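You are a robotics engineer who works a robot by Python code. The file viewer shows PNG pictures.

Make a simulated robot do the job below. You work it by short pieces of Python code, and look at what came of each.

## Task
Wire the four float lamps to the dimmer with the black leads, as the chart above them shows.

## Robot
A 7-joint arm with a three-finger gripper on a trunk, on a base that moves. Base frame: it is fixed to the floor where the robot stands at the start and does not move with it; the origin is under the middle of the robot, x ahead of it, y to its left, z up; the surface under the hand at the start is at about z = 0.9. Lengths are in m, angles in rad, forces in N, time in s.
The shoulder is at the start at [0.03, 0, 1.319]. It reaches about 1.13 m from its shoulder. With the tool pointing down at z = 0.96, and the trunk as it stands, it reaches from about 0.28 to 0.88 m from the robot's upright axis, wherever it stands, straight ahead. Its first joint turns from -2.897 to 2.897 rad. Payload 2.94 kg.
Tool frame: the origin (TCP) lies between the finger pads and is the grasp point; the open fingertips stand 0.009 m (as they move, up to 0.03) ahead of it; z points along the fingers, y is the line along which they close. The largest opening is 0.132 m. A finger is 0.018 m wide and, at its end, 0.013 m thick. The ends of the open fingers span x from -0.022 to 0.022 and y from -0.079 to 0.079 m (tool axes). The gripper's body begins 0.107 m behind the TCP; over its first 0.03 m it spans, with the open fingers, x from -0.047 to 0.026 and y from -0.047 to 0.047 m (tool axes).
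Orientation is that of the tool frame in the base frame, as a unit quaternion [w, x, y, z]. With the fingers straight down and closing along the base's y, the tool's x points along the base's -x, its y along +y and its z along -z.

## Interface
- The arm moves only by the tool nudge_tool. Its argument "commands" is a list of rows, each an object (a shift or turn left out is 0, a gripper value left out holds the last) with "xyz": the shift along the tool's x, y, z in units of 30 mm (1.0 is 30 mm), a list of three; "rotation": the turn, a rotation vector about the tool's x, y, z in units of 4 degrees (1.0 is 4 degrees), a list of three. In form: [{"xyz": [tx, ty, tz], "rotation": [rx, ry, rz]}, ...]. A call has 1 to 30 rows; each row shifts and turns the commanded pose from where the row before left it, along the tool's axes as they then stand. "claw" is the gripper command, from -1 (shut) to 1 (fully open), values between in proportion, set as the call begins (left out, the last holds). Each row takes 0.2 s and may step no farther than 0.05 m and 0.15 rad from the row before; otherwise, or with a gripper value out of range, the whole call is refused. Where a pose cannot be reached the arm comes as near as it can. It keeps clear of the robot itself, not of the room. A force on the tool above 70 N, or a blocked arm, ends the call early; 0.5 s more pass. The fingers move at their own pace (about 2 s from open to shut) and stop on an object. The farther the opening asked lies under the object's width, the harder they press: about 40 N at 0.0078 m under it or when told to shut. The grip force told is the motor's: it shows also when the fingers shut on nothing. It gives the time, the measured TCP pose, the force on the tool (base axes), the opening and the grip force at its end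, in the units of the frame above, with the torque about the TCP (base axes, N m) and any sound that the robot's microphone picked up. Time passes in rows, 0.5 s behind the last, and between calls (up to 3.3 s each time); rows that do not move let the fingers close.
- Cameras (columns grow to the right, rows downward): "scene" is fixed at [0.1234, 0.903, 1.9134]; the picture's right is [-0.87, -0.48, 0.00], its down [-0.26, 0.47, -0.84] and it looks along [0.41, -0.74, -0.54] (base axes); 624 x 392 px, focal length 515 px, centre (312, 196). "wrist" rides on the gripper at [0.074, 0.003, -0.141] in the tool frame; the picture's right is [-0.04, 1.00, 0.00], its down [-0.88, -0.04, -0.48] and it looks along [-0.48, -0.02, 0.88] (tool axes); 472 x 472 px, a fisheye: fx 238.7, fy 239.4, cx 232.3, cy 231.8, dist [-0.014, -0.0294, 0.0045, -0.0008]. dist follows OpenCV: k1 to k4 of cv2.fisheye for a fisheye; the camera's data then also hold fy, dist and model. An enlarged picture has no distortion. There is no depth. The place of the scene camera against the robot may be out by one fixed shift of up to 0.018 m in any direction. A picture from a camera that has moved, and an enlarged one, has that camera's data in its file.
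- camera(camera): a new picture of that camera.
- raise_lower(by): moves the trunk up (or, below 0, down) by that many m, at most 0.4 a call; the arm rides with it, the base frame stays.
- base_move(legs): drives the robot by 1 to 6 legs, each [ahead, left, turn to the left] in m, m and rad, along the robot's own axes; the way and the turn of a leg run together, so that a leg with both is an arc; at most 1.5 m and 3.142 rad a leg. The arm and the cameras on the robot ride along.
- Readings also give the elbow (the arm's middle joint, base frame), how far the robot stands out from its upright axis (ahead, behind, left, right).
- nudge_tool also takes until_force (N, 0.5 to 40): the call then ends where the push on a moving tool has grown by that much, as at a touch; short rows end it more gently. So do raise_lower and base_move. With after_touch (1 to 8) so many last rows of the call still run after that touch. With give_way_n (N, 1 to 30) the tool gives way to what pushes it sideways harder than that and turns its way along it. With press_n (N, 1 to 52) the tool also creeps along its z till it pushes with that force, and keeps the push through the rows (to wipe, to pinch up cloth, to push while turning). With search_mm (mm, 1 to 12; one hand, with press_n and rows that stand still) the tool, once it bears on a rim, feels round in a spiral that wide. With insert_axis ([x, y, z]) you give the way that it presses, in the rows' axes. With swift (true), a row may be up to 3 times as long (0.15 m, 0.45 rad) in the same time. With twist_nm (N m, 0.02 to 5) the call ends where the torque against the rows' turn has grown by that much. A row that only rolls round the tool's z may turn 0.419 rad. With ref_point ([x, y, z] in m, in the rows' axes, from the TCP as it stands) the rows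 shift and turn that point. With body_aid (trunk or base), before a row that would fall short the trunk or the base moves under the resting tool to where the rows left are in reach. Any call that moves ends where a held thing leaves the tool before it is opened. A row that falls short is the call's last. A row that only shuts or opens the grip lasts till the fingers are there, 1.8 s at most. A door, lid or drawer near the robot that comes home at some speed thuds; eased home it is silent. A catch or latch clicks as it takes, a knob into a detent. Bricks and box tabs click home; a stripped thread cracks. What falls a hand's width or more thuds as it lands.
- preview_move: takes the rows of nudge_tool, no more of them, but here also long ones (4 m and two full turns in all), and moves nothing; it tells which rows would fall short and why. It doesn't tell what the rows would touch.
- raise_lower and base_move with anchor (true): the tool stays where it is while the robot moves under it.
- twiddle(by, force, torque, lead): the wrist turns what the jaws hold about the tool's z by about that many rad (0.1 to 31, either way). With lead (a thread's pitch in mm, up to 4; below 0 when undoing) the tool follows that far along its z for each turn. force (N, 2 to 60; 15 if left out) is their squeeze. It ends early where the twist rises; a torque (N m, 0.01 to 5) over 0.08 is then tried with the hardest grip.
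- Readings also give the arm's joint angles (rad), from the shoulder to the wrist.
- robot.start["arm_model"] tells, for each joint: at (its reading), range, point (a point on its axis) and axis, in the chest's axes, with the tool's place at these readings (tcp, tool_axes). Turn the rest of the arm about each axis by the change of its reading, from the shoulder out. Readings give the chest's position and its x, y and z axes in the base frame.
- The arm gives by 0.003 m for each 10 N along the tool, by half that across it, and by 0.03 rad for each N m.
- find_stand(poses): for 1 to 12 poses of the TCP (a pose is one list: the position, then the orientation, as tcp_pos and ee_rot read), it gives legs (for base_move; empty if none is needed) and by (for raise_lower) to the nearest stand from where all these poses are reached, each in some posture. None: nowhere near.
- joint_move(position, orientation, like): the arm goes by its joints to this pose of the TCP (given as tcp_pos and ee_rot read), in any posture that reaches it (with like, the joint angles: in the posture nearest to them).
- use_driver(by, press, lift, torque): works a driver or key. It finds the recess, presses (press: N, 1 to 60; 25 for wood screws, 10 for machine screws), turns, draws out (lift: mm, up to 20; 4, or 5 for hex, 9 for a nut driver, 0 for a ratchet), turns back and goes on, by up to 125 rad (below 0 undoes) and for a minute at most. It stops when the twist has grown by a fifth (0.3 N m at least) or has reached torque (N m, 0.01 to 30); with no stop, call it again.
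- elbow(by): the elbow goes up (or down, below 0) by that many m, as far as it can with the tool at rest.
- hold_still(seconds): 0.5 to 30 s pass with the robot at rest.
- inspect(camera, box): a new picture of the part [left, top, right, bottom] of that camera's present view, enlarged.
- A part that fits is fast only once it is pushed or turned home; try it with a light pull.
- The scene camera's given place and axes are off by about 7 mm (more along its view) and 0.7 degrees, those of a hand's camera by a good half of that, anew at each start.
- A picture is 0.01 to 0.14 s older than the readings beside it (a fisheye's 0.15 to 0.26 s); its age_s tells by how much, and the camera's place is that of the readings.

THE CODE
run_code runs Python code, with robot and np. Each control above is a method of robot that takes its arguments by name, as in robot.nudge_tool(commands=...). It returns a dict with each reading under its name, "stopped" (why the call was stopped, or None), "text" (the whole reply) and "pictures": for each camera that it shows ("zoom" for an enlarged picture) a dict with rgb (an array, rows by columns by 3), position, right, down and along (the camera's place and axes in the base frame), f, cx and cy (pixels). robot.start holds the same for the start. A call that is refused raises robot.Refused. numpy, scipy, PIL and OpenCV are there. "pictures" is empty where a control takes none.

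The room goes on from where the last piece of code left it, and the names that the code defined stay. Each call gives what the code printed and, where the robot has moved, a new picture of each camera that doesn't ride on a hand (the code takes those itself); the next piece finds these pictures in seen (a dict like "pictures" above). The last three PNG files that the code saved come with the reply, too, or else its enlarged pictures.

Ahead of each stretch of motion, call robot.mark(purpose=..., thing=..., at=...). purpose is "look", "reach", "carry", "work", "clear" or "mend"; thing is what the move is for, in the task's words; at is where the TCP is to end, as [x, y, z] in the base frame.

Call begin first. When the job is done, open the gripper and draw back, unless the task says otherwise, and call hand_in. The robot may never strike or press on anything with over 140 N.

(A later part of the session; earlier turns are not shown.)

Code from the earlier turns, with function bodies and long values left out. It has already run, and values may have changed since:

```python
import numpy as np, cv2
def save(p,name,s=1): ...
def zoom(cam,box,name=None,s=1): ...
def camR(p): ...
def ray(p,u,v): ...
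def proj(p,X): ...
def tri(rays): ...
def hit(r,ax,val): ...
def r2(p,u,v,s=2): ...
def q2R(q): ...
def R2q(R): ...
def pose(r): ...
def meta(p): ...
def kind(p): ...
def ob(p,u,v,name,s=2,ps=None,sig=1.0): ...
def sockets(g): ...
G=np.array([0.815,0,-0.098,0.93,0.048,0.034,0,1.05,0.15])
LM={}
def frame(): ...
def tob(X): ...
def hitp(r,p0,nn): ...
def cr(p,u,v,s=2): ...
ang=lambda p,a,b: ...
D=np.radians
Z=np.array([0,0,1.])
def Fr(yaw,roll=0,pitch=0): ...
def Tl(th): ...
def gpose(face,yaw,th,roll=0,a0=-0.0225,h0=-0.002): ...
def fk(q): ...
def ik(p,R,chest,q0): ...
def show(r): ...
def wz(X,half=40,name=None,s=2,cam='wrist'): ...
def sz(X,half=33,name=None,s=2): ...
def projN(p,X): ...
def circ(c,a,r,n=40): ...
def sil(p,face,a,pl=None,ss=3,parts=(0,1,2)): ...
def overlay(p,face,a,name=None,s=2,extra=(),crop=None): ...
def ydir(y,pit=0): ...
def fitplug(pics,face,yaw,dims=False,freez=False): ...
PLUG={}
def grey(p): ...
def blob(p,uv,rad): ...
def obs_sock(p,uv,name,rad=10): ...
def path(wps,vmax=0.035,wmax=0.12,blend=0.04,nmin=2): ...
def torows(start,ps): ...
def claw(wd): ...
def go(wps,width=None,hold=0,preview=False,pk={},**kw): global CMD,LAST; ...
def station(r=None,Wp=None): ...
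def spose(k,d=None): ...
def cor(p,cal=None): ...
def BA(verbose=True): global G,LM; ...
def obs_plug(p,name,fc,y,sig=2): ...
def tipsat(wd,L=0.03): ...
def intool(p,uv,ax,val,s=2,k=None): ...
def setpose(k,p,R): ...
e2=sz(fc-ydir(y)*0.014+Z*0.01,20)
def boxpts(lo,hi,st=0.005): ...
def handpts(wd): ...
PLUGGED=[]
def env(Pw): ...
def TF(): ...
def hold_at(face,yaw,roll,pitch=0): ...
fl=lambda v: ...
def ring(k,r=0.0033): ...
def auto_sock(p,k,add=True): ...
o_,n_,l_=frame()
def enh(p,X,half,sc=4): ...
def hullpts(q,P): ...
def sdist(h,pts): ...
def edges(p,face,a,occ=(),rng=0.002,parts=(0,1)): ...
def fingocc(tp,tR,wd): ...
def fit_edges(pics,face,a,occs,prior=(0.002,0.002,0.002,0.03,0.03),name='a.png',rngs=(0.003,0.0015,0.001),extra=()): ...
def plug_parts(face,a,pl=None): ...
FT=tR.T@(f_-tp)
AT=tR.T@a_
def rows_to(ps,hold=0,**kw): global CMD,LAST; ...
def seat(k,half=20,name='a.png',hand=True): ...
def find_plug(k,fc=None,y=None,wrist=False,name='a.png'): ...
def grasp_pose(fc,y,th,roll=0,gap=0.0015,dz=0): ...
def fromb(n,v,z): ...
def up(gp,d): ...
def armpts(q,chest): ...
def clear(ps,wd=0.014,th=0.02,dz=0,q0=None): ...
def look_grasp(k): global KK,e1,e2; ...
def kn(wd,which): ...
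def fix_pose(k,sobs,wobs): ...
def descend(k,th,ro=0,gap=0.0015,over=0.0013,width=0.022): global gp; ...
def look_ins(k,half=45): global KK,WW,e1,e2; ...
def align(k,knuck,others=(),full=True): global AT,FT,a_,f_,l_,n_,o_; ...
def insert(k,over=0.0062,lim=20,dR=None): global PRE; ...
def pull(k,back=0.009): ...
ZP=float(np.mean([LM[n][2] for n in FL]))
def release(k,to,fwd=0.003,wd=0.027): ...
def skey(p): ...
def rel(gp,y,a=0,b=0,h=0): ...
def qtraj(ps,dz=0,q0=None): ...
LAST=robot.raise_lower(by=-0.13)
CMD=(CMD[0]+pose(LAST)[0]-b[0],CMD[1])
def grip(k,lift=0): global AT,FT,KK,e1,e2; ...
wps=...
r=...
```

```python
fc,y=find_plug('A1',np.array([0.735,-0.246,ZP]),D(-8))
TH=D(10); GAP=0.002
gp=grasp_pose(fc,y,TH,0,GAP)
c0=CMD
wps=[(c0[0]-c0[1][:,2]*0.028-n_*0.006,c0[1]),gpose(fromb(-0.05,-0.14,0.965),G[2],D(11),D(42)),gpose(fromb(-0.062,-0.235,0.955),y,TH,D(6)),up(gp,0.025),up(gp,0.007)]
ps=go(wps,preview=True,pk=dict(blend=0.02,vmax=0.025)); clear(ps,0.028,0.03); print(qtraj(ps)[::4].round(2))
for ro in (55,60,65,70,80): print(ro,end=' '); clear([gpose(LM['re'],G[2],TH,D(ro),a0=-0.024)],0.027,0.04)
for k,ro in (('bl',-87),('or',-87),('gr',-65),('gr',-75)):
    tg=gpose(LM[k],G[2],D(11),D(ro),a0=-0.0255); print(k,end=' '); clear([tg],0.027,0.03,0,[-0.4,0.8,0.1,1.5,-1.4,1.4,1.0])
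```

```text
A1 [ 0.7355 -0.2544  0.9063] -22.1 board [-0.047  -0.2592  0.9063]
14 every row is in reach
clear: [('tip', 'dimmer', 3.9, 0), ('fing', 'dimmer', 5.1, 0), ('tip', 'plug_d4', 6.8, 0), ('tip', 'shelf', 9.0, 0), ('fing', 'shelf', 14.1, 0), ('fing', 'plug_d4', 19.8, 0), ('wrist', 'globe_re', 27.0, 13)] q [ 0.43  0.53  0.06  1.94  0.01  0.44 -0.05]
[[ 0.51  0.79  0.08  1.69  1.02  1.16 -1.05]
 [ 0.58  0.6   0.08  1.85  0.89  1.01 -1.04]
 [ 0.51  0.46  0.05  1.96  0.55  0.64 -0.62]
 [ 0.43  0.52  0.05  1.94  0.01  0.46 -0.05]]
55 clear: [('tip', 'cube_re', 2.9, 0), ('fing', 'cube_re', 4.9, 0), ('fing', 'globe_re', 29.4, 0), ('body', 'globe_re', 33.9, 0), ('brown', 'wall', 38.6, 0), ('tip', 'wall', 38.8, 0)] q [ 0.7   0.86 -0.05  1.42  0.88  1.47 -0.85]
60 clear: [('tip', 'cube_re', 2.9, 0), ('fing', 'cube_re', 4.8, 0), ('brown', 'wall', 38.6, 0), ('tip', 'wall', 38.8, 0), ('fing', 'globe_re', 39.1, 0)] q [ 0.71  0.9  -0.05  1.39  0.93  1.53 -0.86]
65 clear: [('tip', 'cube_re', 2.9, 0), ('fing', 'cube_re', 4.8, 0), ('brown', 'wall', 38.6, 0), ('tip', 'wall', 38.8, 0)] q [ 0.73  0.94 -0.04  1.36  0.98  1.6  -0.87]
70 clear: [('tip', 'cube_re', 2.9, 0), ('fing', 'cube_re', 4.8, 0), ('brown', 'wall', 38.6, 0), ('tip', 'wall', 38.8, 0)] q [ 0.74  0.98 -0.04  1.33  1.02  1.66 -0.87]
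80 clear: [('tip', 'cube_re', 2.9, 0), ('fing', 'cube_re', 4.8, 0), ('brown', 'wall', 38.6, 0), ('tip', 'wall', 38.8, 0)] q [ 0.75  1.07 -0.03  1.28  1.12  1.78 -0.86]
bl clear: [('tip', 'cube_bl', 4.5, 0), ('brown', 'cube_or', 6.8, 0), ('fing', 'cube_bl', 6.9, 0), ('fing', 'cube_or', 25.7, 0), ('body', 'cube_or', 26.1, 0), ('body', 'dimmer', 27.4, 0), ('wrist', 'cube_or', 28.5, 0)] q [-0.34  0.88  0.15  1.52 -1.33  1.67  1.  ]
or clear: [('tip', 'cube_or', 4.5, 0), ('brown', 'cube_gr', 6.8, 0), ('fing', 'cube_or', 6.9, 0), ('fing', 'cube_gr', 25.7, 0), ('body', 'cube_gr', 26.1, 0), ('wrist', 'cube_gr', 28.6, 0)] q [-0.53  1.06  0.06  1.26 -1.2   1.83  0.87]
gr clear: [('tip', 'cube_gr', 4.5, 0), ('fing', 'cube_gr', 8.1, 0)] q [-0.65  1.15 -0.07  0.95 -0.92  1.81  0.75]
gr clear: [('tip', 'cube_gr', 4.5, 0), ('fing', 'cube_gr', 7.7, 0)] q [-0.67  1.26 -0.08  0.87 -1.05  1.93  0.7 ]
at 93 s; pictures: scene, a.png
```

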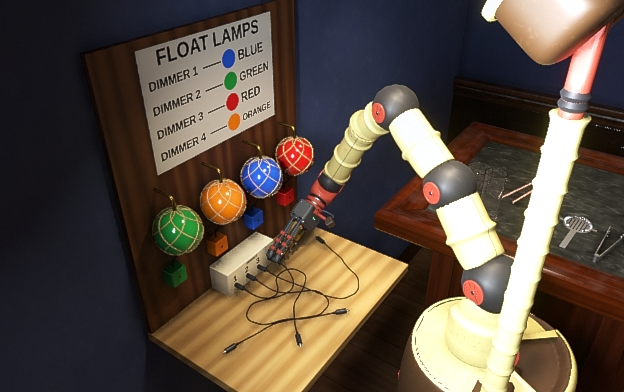

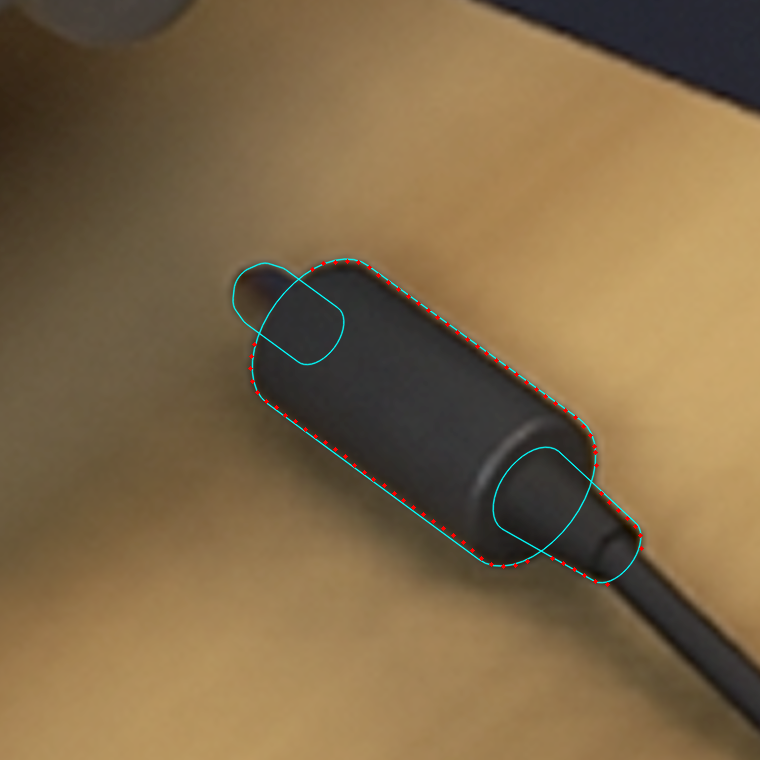

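```python
robot.mark(purpose='reach',thing='black lead from dimmer 3, for the red lamp',at=fl(gp[0]))
go(wps,pk=dict(blend=0.02,vmax=0.025),hold=2)
fw,yw=look_grasp('A1')
```

```text
t 96.4 stop None tcp [0.708, -0.2441, 0.9389] F [-0.4, 0.0, 0.4] T [-0.02, 0.01, -0.01] w 0.0266 g 0.2 q [0.435, 0.503, 0.079, 1.939, 0.023, 0.443, -0.066]
  extra {'mean force': [0.04, -0.05, 0.01], "joints allow a turn about the tool's z of": [2.967, -2.967]}
  meas-cmd mm [-0.8 -0.6 -0.4] deg [ 0.11  0.16 -0.04]
wrist-scene mm [-1.   0.6 -0. ] along/side [-1.2  0.2 -0. ] yaw [-21.3 -22.1]
at 96 s; pictures: scene, a.png, b.png
```

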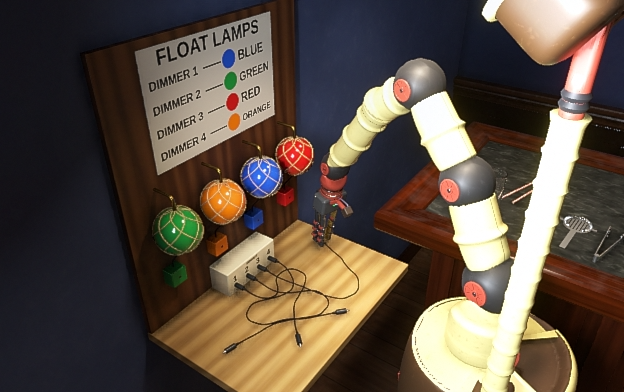

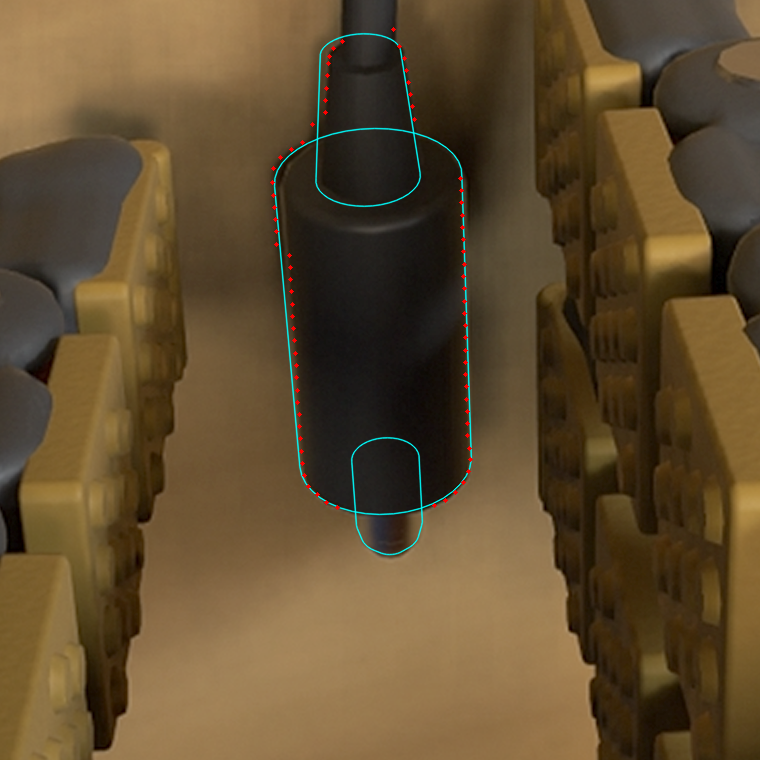

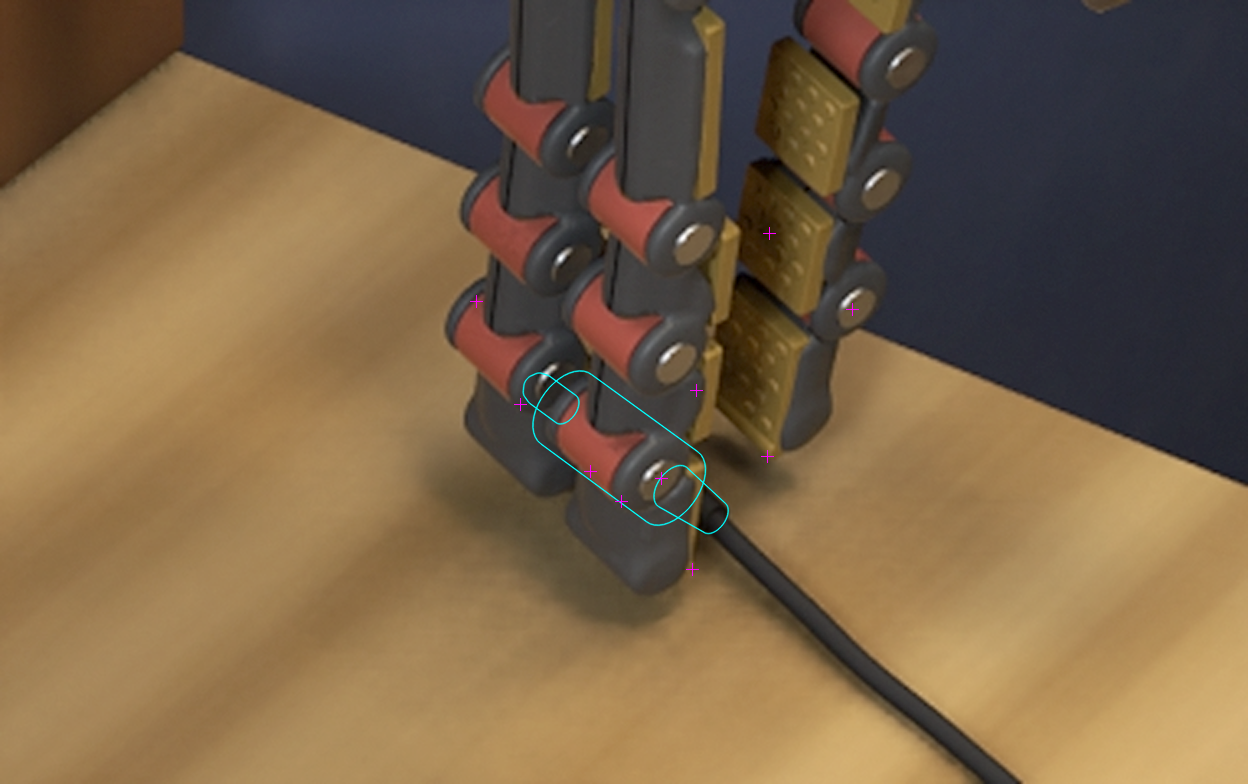

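```python
tp,tR=spose(KK); fc,y=PLUG['A1']; wd=LAST['gripper_width']
tp,tR=fix_pose(KK,[(e2,(660,480),kn(wd,'r3')),(e2,(677,363),kn(wd,'r2')),(e2,(857,307),kn(wd,'t3')),(e2,(882,188),kn(wd,'t2'))],[(tR.T@(fw-tp),fc)])
r=descend('A1',TH,0,GAP,over=0.001)
if 1.0<r['mean force'][2]<12:
    grip('A1')
    RD=D(58)
    wps=[(CMD[0]+Z*0.03-n_*0.004,CMD[1]),hold_at(fromb(-0.05,-0.24,1.0),G[2]-D(6),D(38)),hold_at(LM['re']-n_*0.045,G[2],RD),hold_at(LM['re']-n_*0.017,G[2],RD)]
    ps=go(wps,preview=True,pk=dict(blend=0.025,vmax=0.022)); clear(ps[1:],0.014,0.04)
```

```text
pose fix [-0.2  0.   0.8 -3.6 -4.4 -3.2] res 2.2
step [ 1.4  0.9 -8.7]
t 97.7 stop None tcp [0.7089, -0.2439, 0.9323] F [-1.6, 0.3, 2.0] T [0.07, 0.09, 0.04] w 0.0217 g 0.1 q [0.431, 0.517, 0.084, 1.932, 0.024, 0.435, -0.065]
  extra {'mean force': [-0.75, -0.06, 1.47], "joints allow a turn about the tool's z of": [2.967, -2.967]}
  meas-cmd mm [-1.3 -1.3  1.7] deg [ 0.14  0.27 -0.04]
t 99.3 stop None tcp [0.7096, -0.2434, 0.932] F [-0.9, -0.1, 0.3] T [0.04, 0.0, -0.02] w 0.0141 g 39.6 q [0.429, 0.515, 0.086, 1.934, 0.019, 0.431, -0.059]
  extra {'mean force': [-0.31, 0.42, 1.46], "joints allow a turn about the tool's z of": [2.967, -2.967]}
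  meas-cmd mm [-0.6 -0.8  1.4] deg [ 0.    0.18 -0.05]
FT [-0.0248 -0.0001  0.0308] AT [-0.9848  0.0052  0.1736]
14 every row is in reach
clear: [('tip', 'cube_re', 20.4, 12), ('tip', 'shelf', 20.4, 0), ('fing', 'cube_re', 22.3, 12), ('wrist', 'globe_re', 29.8, 0), ('fing', 'globe_re', 36.3, 12), ('fing', 'shelf', 39.4, 0)] q [ 0.72  0.84 -0.02  1.44  0.9   1.5  -0.88]
at 99 s; pictures: scene, a.png, b.png
```

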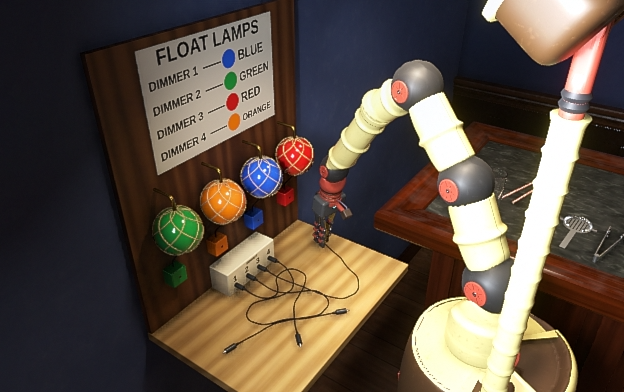

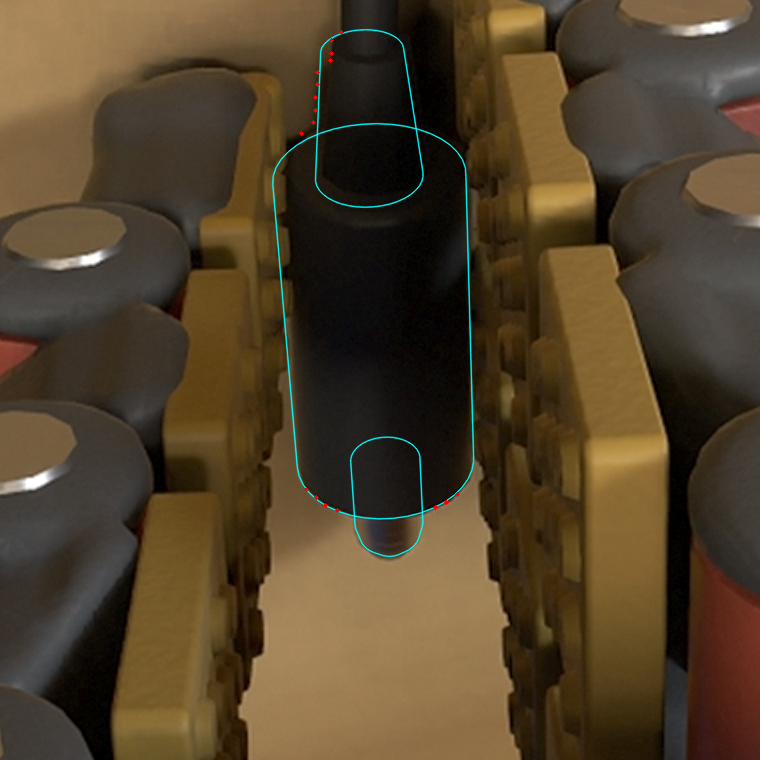

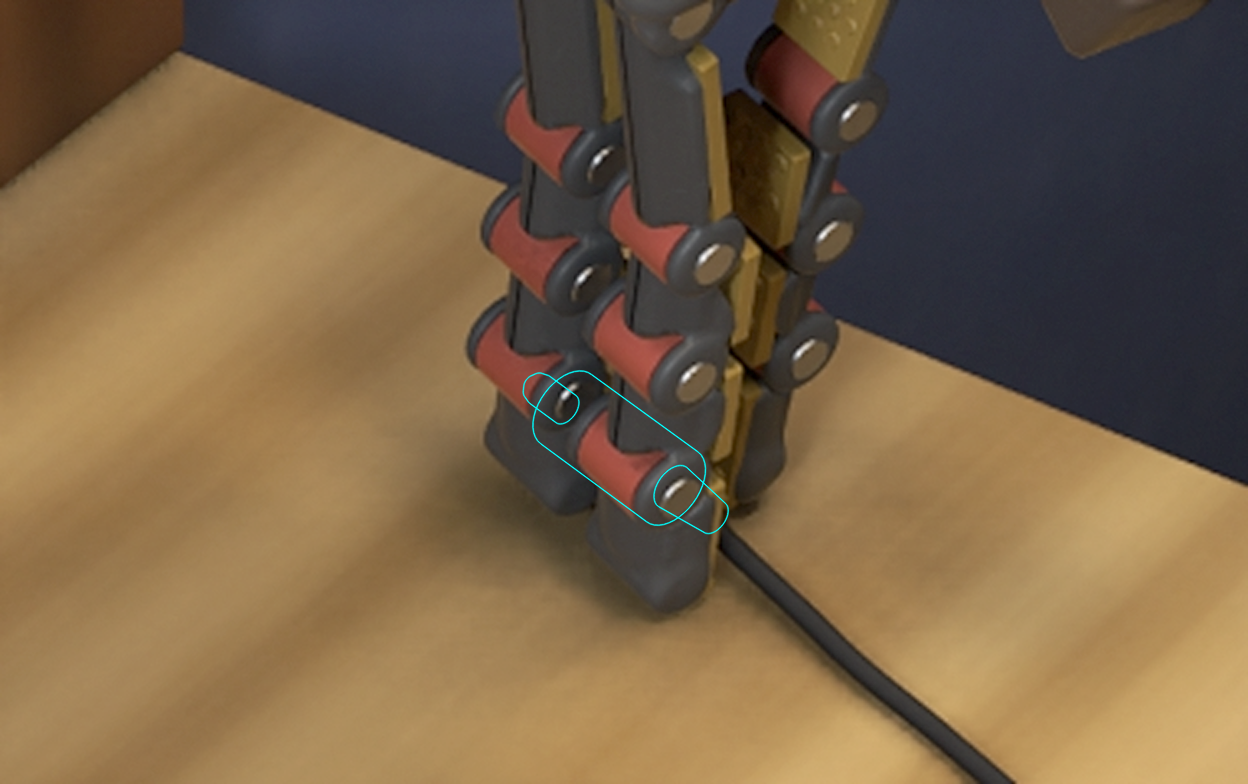

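```python
robot.mark(purpose='carry',thing='black lead plug to the red lamp',at=fl(wps[-1][0]))
go(wps,pk=dict(blend=0.025,vmax=0.022),hold=2)
look_ins('re')
```

```text
t 102.9 stop None tcp [0.7701, -0.2481, 1.0617] F [-0.4, 0.2, 0.1] T [0.0, -0.03, -0.03] w 0.0141 g 39.6 q [0.724, 0.806, 0.005, 1.45, 0.906, 1.494, -0.892]
  extra {'mean force': [0.51, -0.05, -0.19], "joints allow a turn about the tool's z of": [3.84, -2.094]}
  meas-cmd mm [-0.8 -1.9  0.4] deg [ 0.01 -0.29 -0.15]
{'r3': array([927., 323.]), 'r2': array([1031.,  196.]), 't3': array([943., 404.]), 't2': array([1046.,  283.])}
at 103 s; pictures: scene, w.png, a.png, b.png
```

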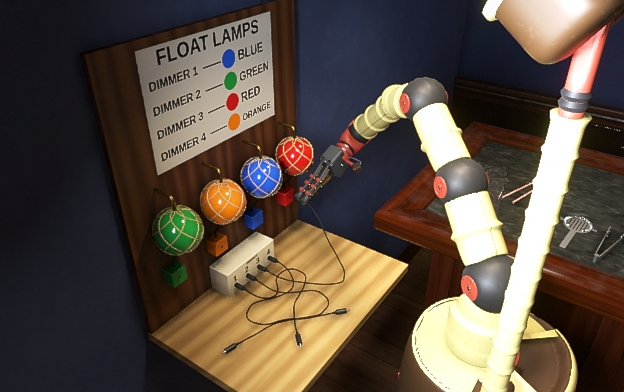

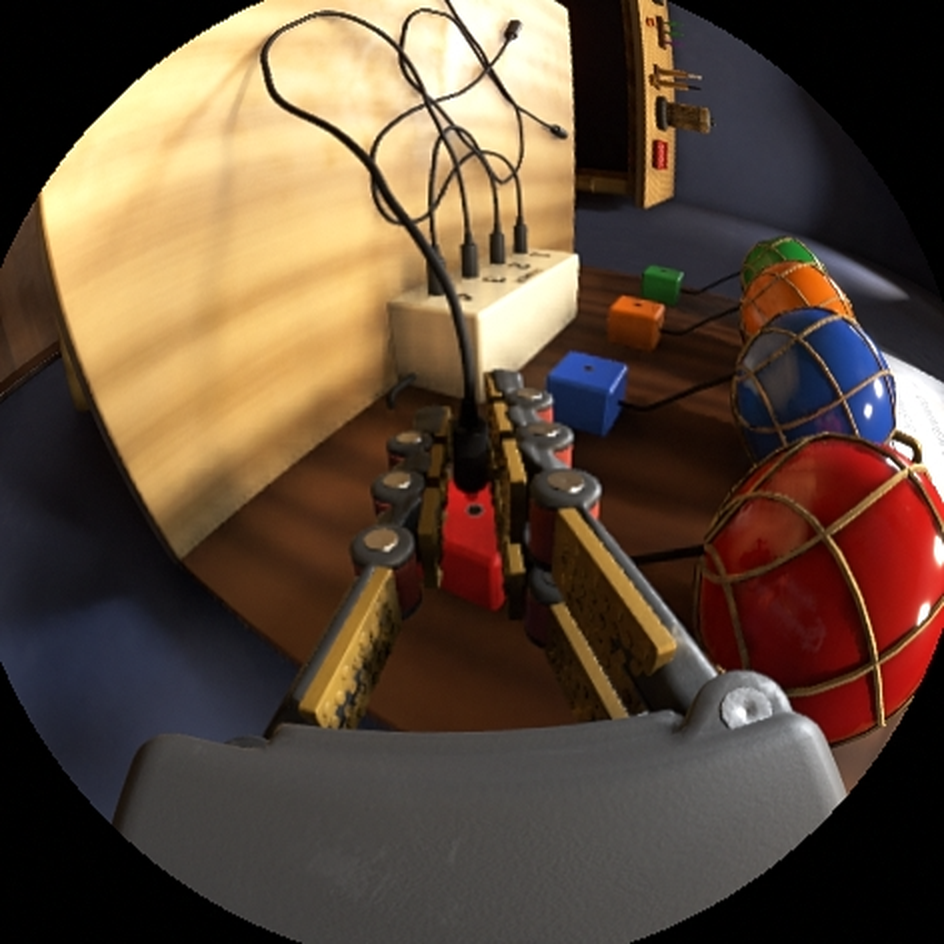

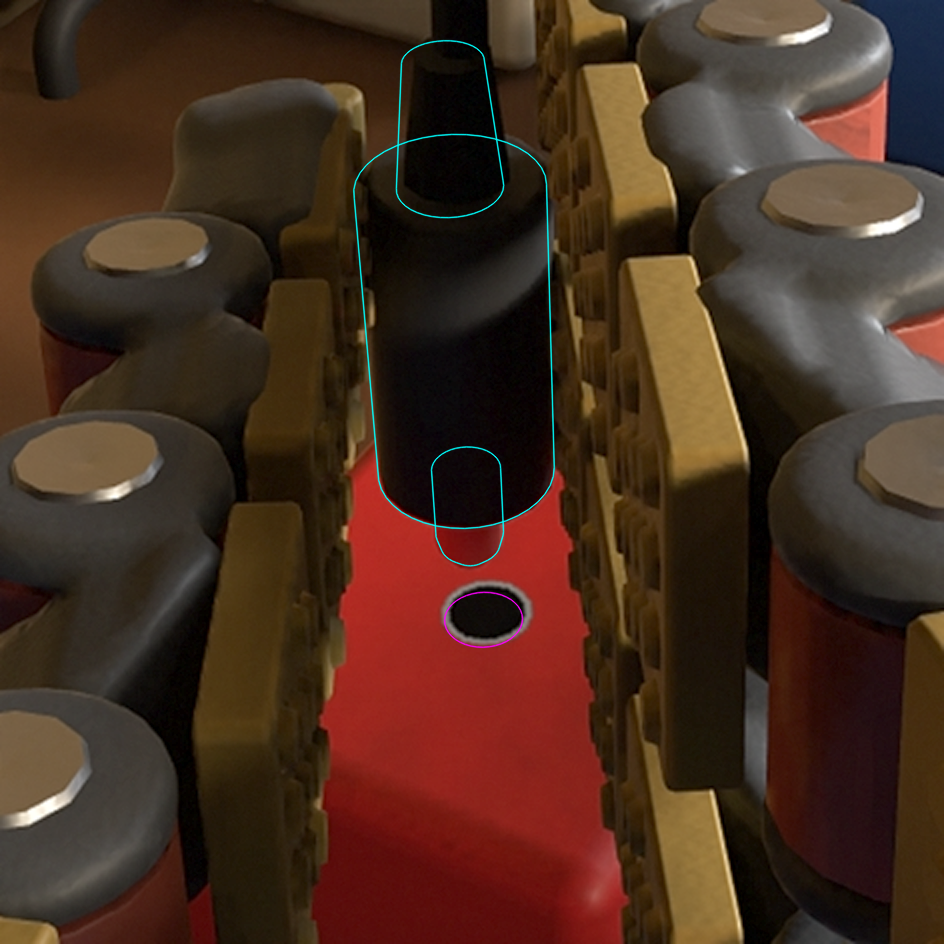

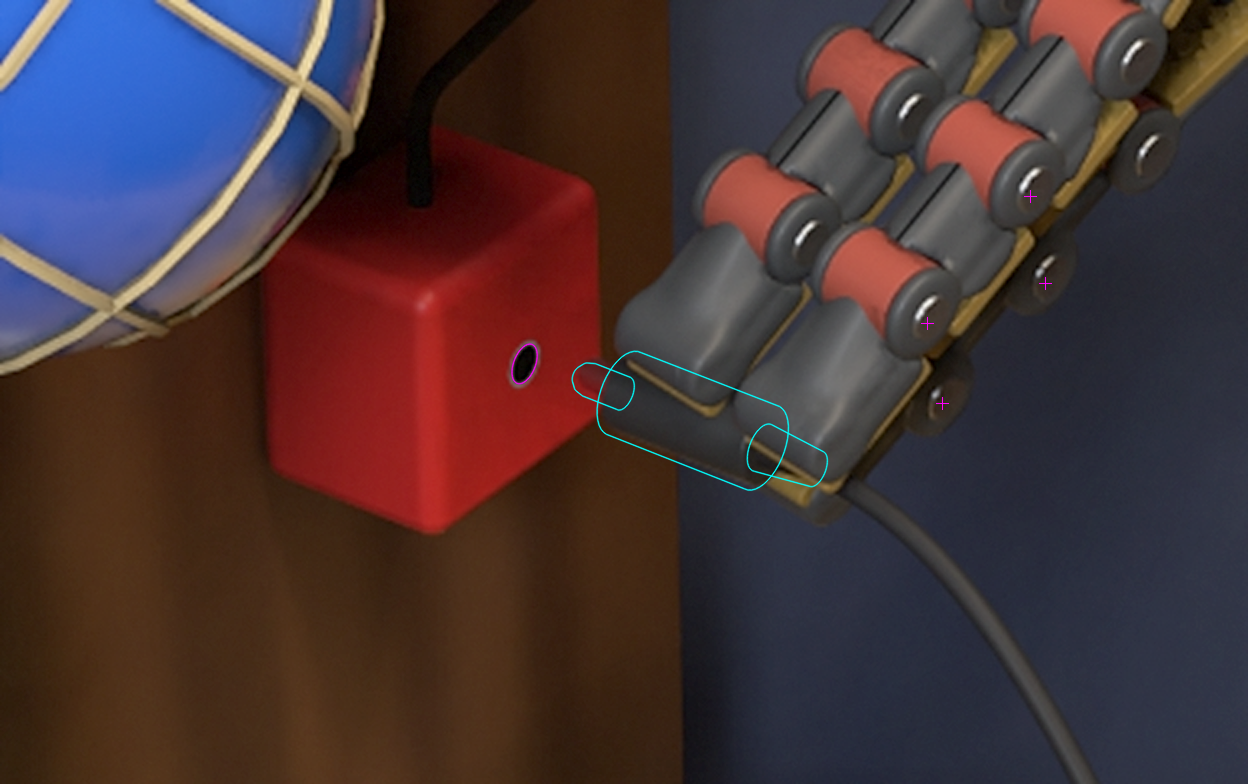

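```python
FT0,AT0=FT.copy(),AT.copy()
align('re',dict(r3=(928,316),r2=(1034,187),t3=(943,399),t2=(1048,275)),('bl','or'),False)
tp,tR=spose(KK); print('with grip estimate',((tob(tp+tR@(FT0+AT0*.008))-tob(LM['re']))*1000).round(2))
```

```text
FT [-0.0248 -0.0001  0.0308] -> [-0.0245 -0.0001  0.0305] AT [-0.9855 -0.0092  0.1696]
face-sock [-18.65  -2.9    0.8 ] tip [-10.65  -3.     0.73] tilt [-0.71 -0.46]
with grip estimate [-10.32  -2.73   0.6 ]
at 103 s; pictures: b.png, a.png
```

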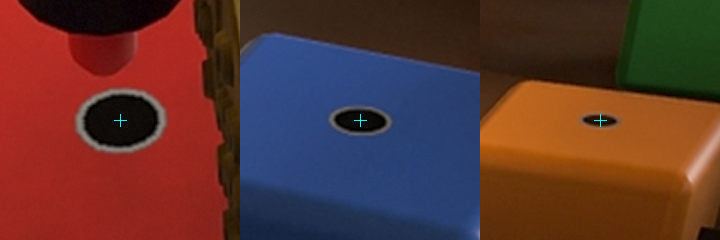

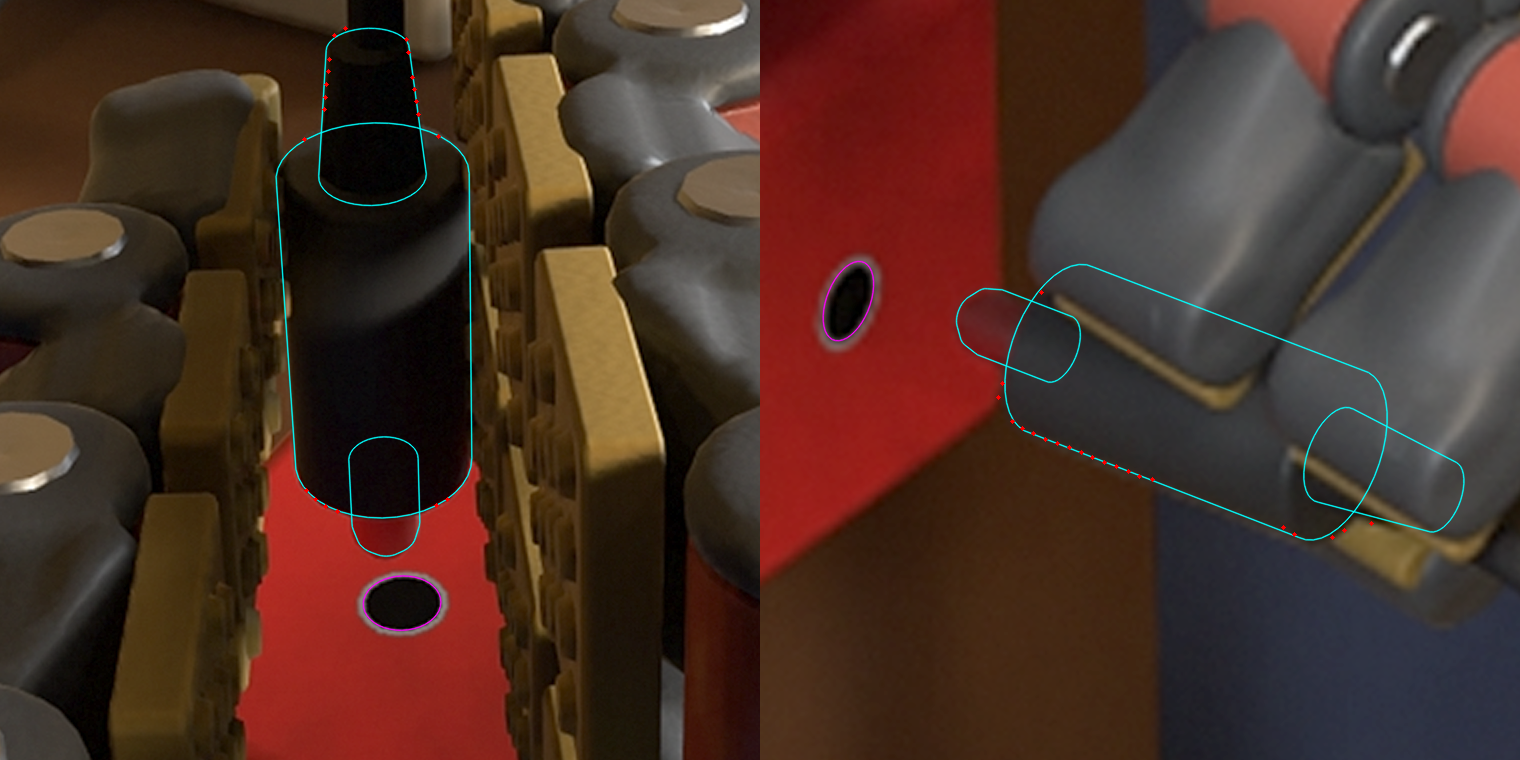

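```python
r=insert('re')
if r.get('heard')=='snap' and not r['stopped']:
    r=pull('re',0.0085); PLUGGED.append('re')
    if r['mean force'][0]>2: release('re',CMD[0]-CMD[1][:,2]*0.028,fwd=0.0025)
ov=zoom('scene',[205,225,380,360],'b.png',2)
```

```text
t 106.3 stop None tcp [0.7892, -0.2485, 1.0621] F [-14.6, 0.9, 1.1] T [0.03, 0.13, 0.32] w 0.0141 g 39.5 q [0.702, 0.86, -0.01, 1.372, 0.906, 1.518, -0.845]
  extra {'mean force': [-14.74, 0.46, 0.47], "joints allow a turn about the tool's z of": [3.84, -2.094], 'heard': 'snap'}
  moved (n,l,z) mm [19.   1.7  0.4] meas-cmd (n,l,z) [-6.4 -3.3  1.6]
dist 0.018652777794194955
re face-sock mm [0.22 0.12 0.1 ] tilt [ 0.8 -0.2]
t 107.8 stop None tcp [0.7892, -0.2485, 1.0622] F [5.7, -1.0, -1.9] T [-0.03, -0.05, -0.13] w 0.0136 g 39.6 q [0.709, 0.833, -0.002, 1.405, 0.916, 1.496, -0.866]
  extra {'mean force': [4.58, -0.77, -1.16], "joints allow a turn about the tool's z of": [3.84, -2.094]}
  moved (n,l,z) mm [0.  0.  0.1] meas-cmd (n,l,z) [ 2.1 -3.3  1.7]
re face-sock mm [0.18 0.16 0.02] tilt [0.2 0.4]
t 108.7 stop None tcp [0.7896, -0.2487, 1.0624] F [1.0, -0.2, 1.1] T [-0.02, -0.02, 0.02] w 0.0263 g 0.1 q [0.705, 0.841, -0.003, 1.393, 0.911, 1.504, -0.86]
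  extra {'mean force': [0.1, -0.57, 0.26], "joints allow a turn about the tool's z of": [3.84, -2.094]}
  moved (n,l,z) mm [ 0.4 -0.2  0.2] meas-cmd (n,l,z) [ 0.  -3.5  1.9]
at 109 s; pictures: scene, a.png, b.png
```

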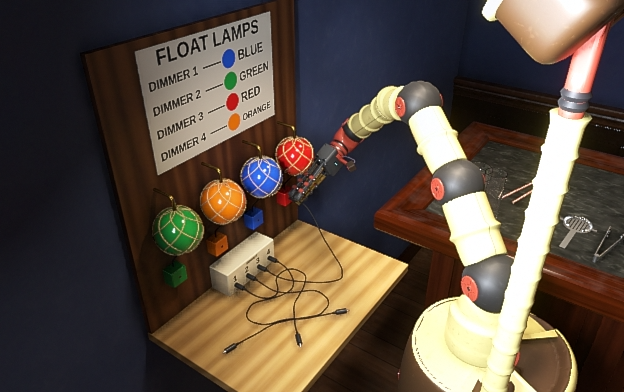

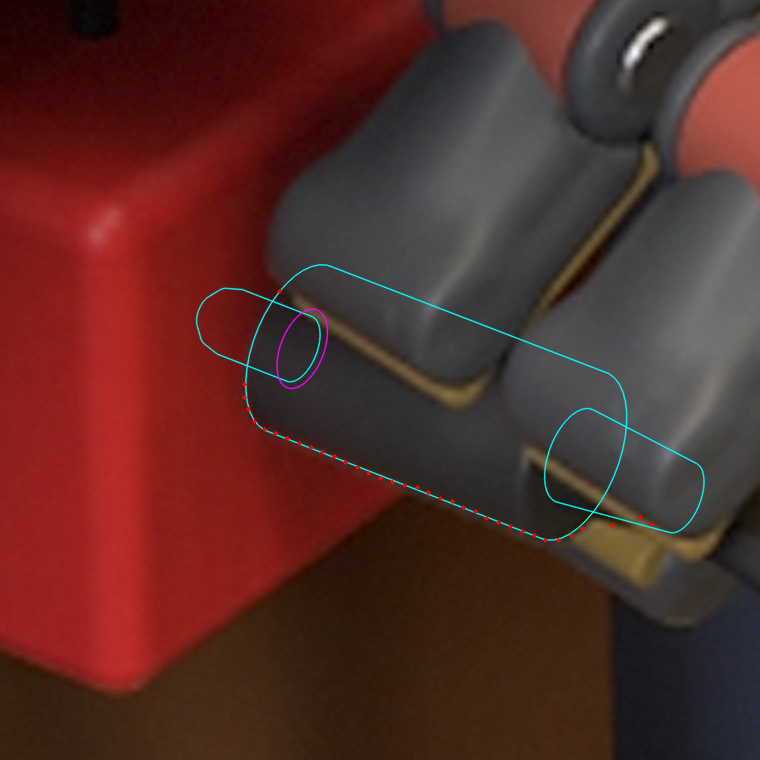

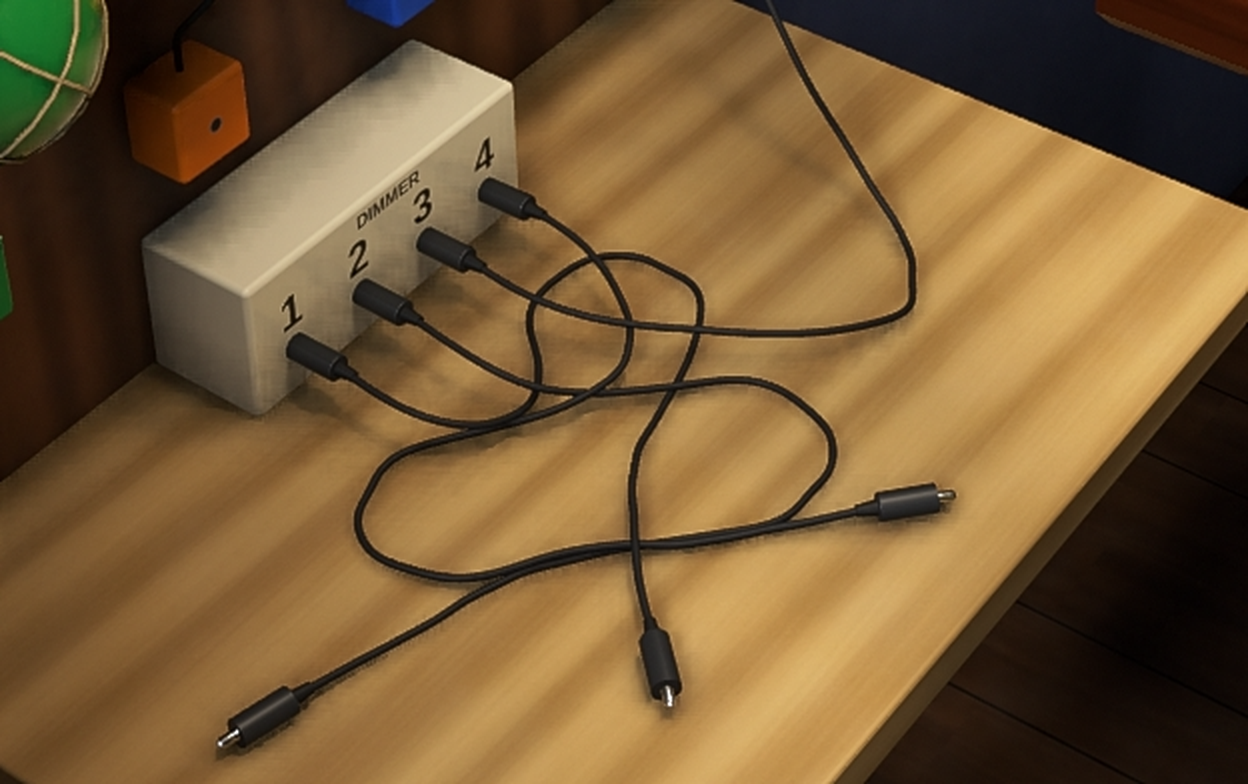

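```python
fc,y=find_plug('C2')
TH=D(11); GAP=0.003
gp=grasp_pose(fc,y,TH,0,GAP)
c0=CMD
wps=[(c0[0]-c0[1][:,2]*0.03-n_*0.006,c0[1]),gpose(fromb(-0.06,-0.235,1.095),G[2]+D(8),D(11),D(52)),gpose(fromb(-0.19,-0.06,1.06),D(55),D(11),D(15)),rel(gp,y,-0.005,0,0.045),up(gp,0.007)]
ps=go(wps,preview=True,pk=dict(blend=0.025,wmax=0.125)); clear(ps,0.028,0.04); print(qtraj(ps)[::4].round(2))
```

```text
C2 [0.5668 0.1519 0.9063] 130.9 board [-0.2591  0.1261  0.9063]
27 every row is in reach
clear: [('tip', 'cube_re', 5.5, 0), ('tip', 'plug_re', 7.2, 0), ('fing', 'cube_re', 9.1, 0), ('tip', 'shelf', 9.4, 26), ('fing', 'plug_re', 21.2, 0), ('fing', 'globe_re', 24.3, 2), ('fing', 'shelf', 28.3, 26), ('brown', 'globe_re', 33.2, 7), ('tip', 'globe_re', 36.6, 2)] q [-0.2   0.32  0.23  2.09  0.29  0.63 -2.32]
[[ 0.71  0.86 -0.01  1.38  0.91  1.52 -0.85]
 [ 0.74  0.65  0.    1.57  0.72  1.53 -1.  ]
 [ 0.58  0.45  0.03  1.77  0.52  1.35 -1.26]
 [ 0.36  0.25  0.06  1.98  0.34  1.11 -1.41]
 [ 0.17  0.21  0.1   2.06  0.29  0.97 -1.69]
 [-0.01  0.23  0.15  2.09  0.28  0.84 -2.  ]
 [-0.19  0.28  0.2   2.09  0.27  0.7  -2.29]]
at 109 s; pictures: scene, a.png
```

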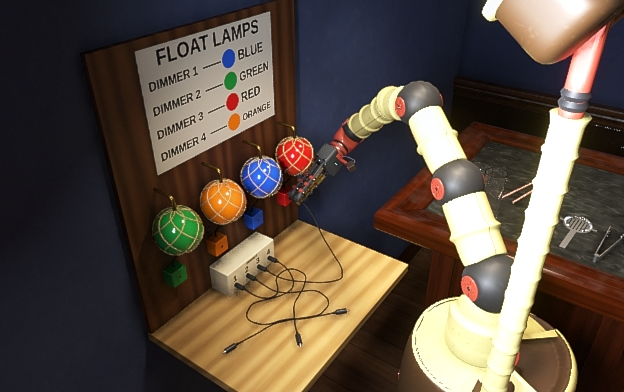

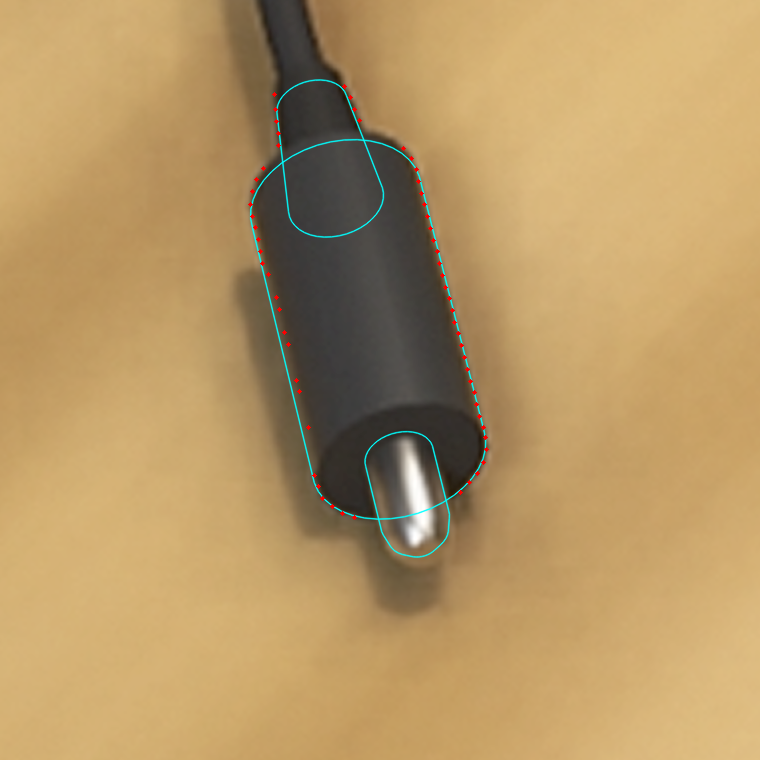

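```python
robot.mark(purpose='reach',thing='black lead from dimmer 1, for the blue lamp',at=fl(gp[0]))
go(wps,pk=dict(blend=0.025,wmax=0.125),hold=2)
fw,yw=look_grasp('C2')
```

```text
t 115.6 stop None tcp [0.5866, 0.1284, 0.9395] F [0.6, -0.1, -1.0] T [-0.02, 0.01, 0.0] w 0.0263 g 0.1 q [-0.194, 0.255, 0.309, 2.054, 0.288, 0.635, -2.33]
  extra {'mean force': [-0.02, -0.02, -0.21], "joints allow a turn about the tool's z of": [5.236, -0.698]}
  meas-cmd mm [ 0.  -0.6 -0.1] deg [ 0.16  0.04 -0.03]
wrist-scene mm [-0. -1. -0.] along/side [-0.8  0.7 -0. ] yaw [131.6 130.9]
at 116 s; pictures: scene, a.png, b.png
```

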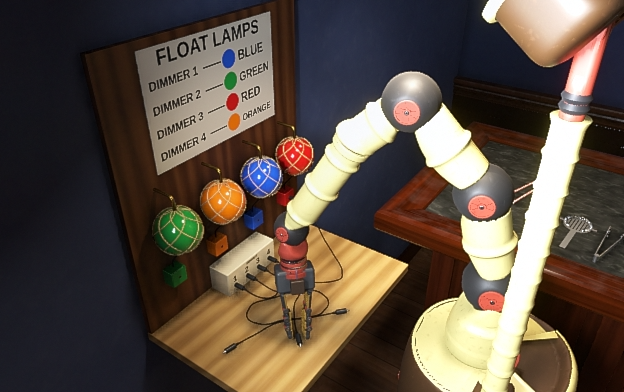

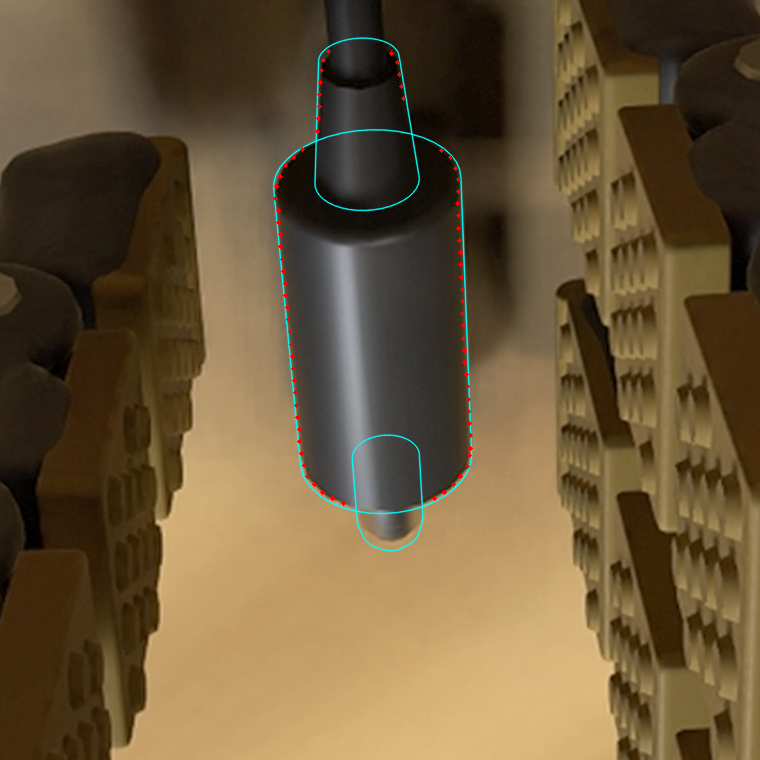

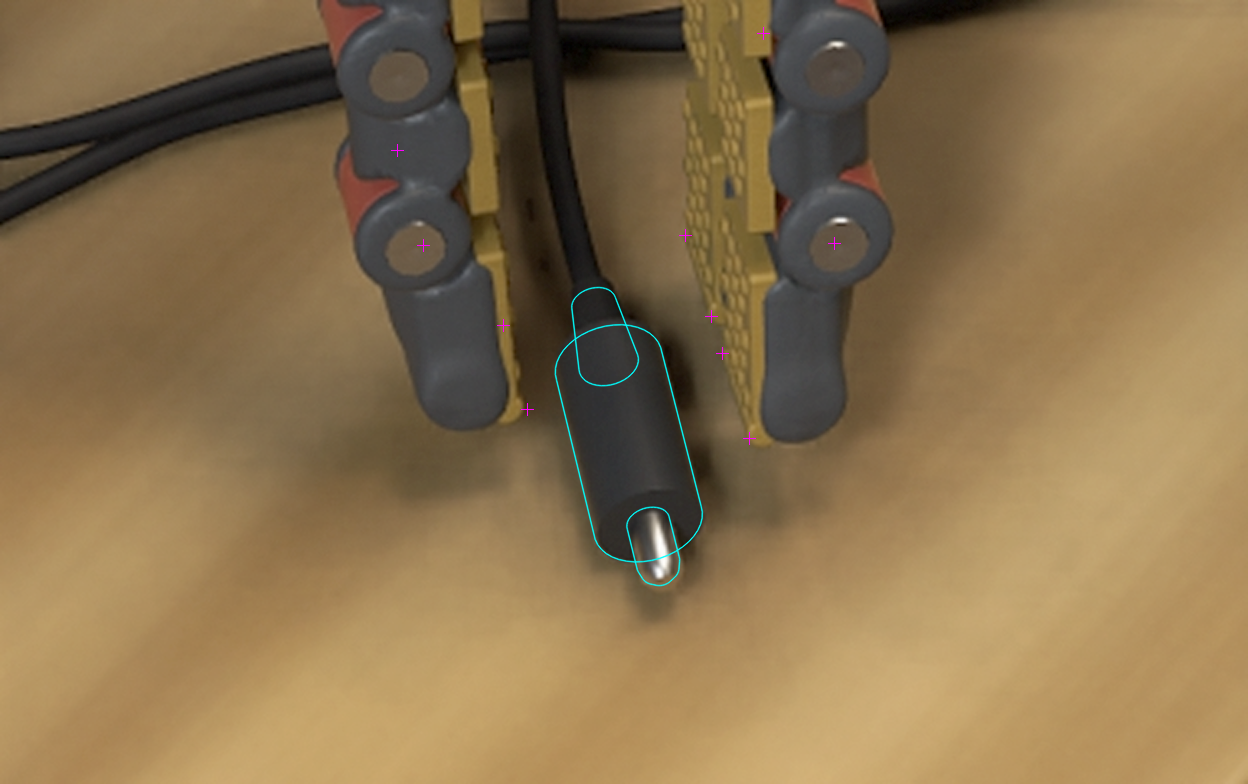

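```python
tp,tR=spose(KK); fc,y=PLUG['C2']; wd=0.0277
tp,tR=fix_pose(KK,[(e2,(839,243),kn(wd,'f3')),(e2,(835,68),kn(wd,'f2')),(e2,(415,247),kn(wd,'u3')),(e2,(399,76),kn(wd,'u2'))],[(tR.T@(fw-tp),fc)])
r=descend('C2',TH,0,GAP,over=0.001)
if 0.8<r['mean force'][2]<12:
    grip('C2')
    tp,tR=spose(KK); print({s:(2*proj(cor(e2),tp+tR@kn(0.014,s))).round() for s in ('f3','f2','u3','u2')})
```

```text
pose fix [ 0.2  0.6  0.6  0.9 -0.9  0.4] res 1.0
step [ 0.3  0.1 -8.2]
t 116.8 stop None tcp [0.5862, 0.1288, 0.9329] F [-1.6, 1.2, 4.5] T [-0.02, 0.11, -0.11] w 0.0218 g 0.2 q [-0.192, 0.269, 0.316, 2.047, 0.288, 0.625, -2.334]
  extra {'mean force': [-1.73, 0.35, 4.02], "joints allow a turn about the tool's z of": [5.236, -0.698]}
  meas-cmd mm [-0.7 -0.3  1.5] deg [-0.1   0.03 -0.02]
t 118.4 stop None tcp [0.5873, 0.1265, 0.9324] F [-0.4, -0.1, 3.0] T [-0.07, 0.06, 0.0] w 0.014 g 39.8 q [-0.195, 0.271, 0.316, 2.046, 0.284, 0.627, -2.327]
  extra {'mean force': [-0.91, -0.64, 3.16], "joints allow a turn about the tool's z of": [5.236, -0.698]}
  meas-cmd mm [ 0.4 -2.6  1. ] deg [-0.16  0.18 -0.11]
FT [-0.0257  0.0003  0.0318] AT [-0.9816  0.0048  0.1909]
{'f3': array([781., 285.]), 'f2': array([776., 112.]), 'u3': array([468., 271.]), 'u2': array([452., 101.])}
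at 118 s; pictures: scene, a.png, b.png
```

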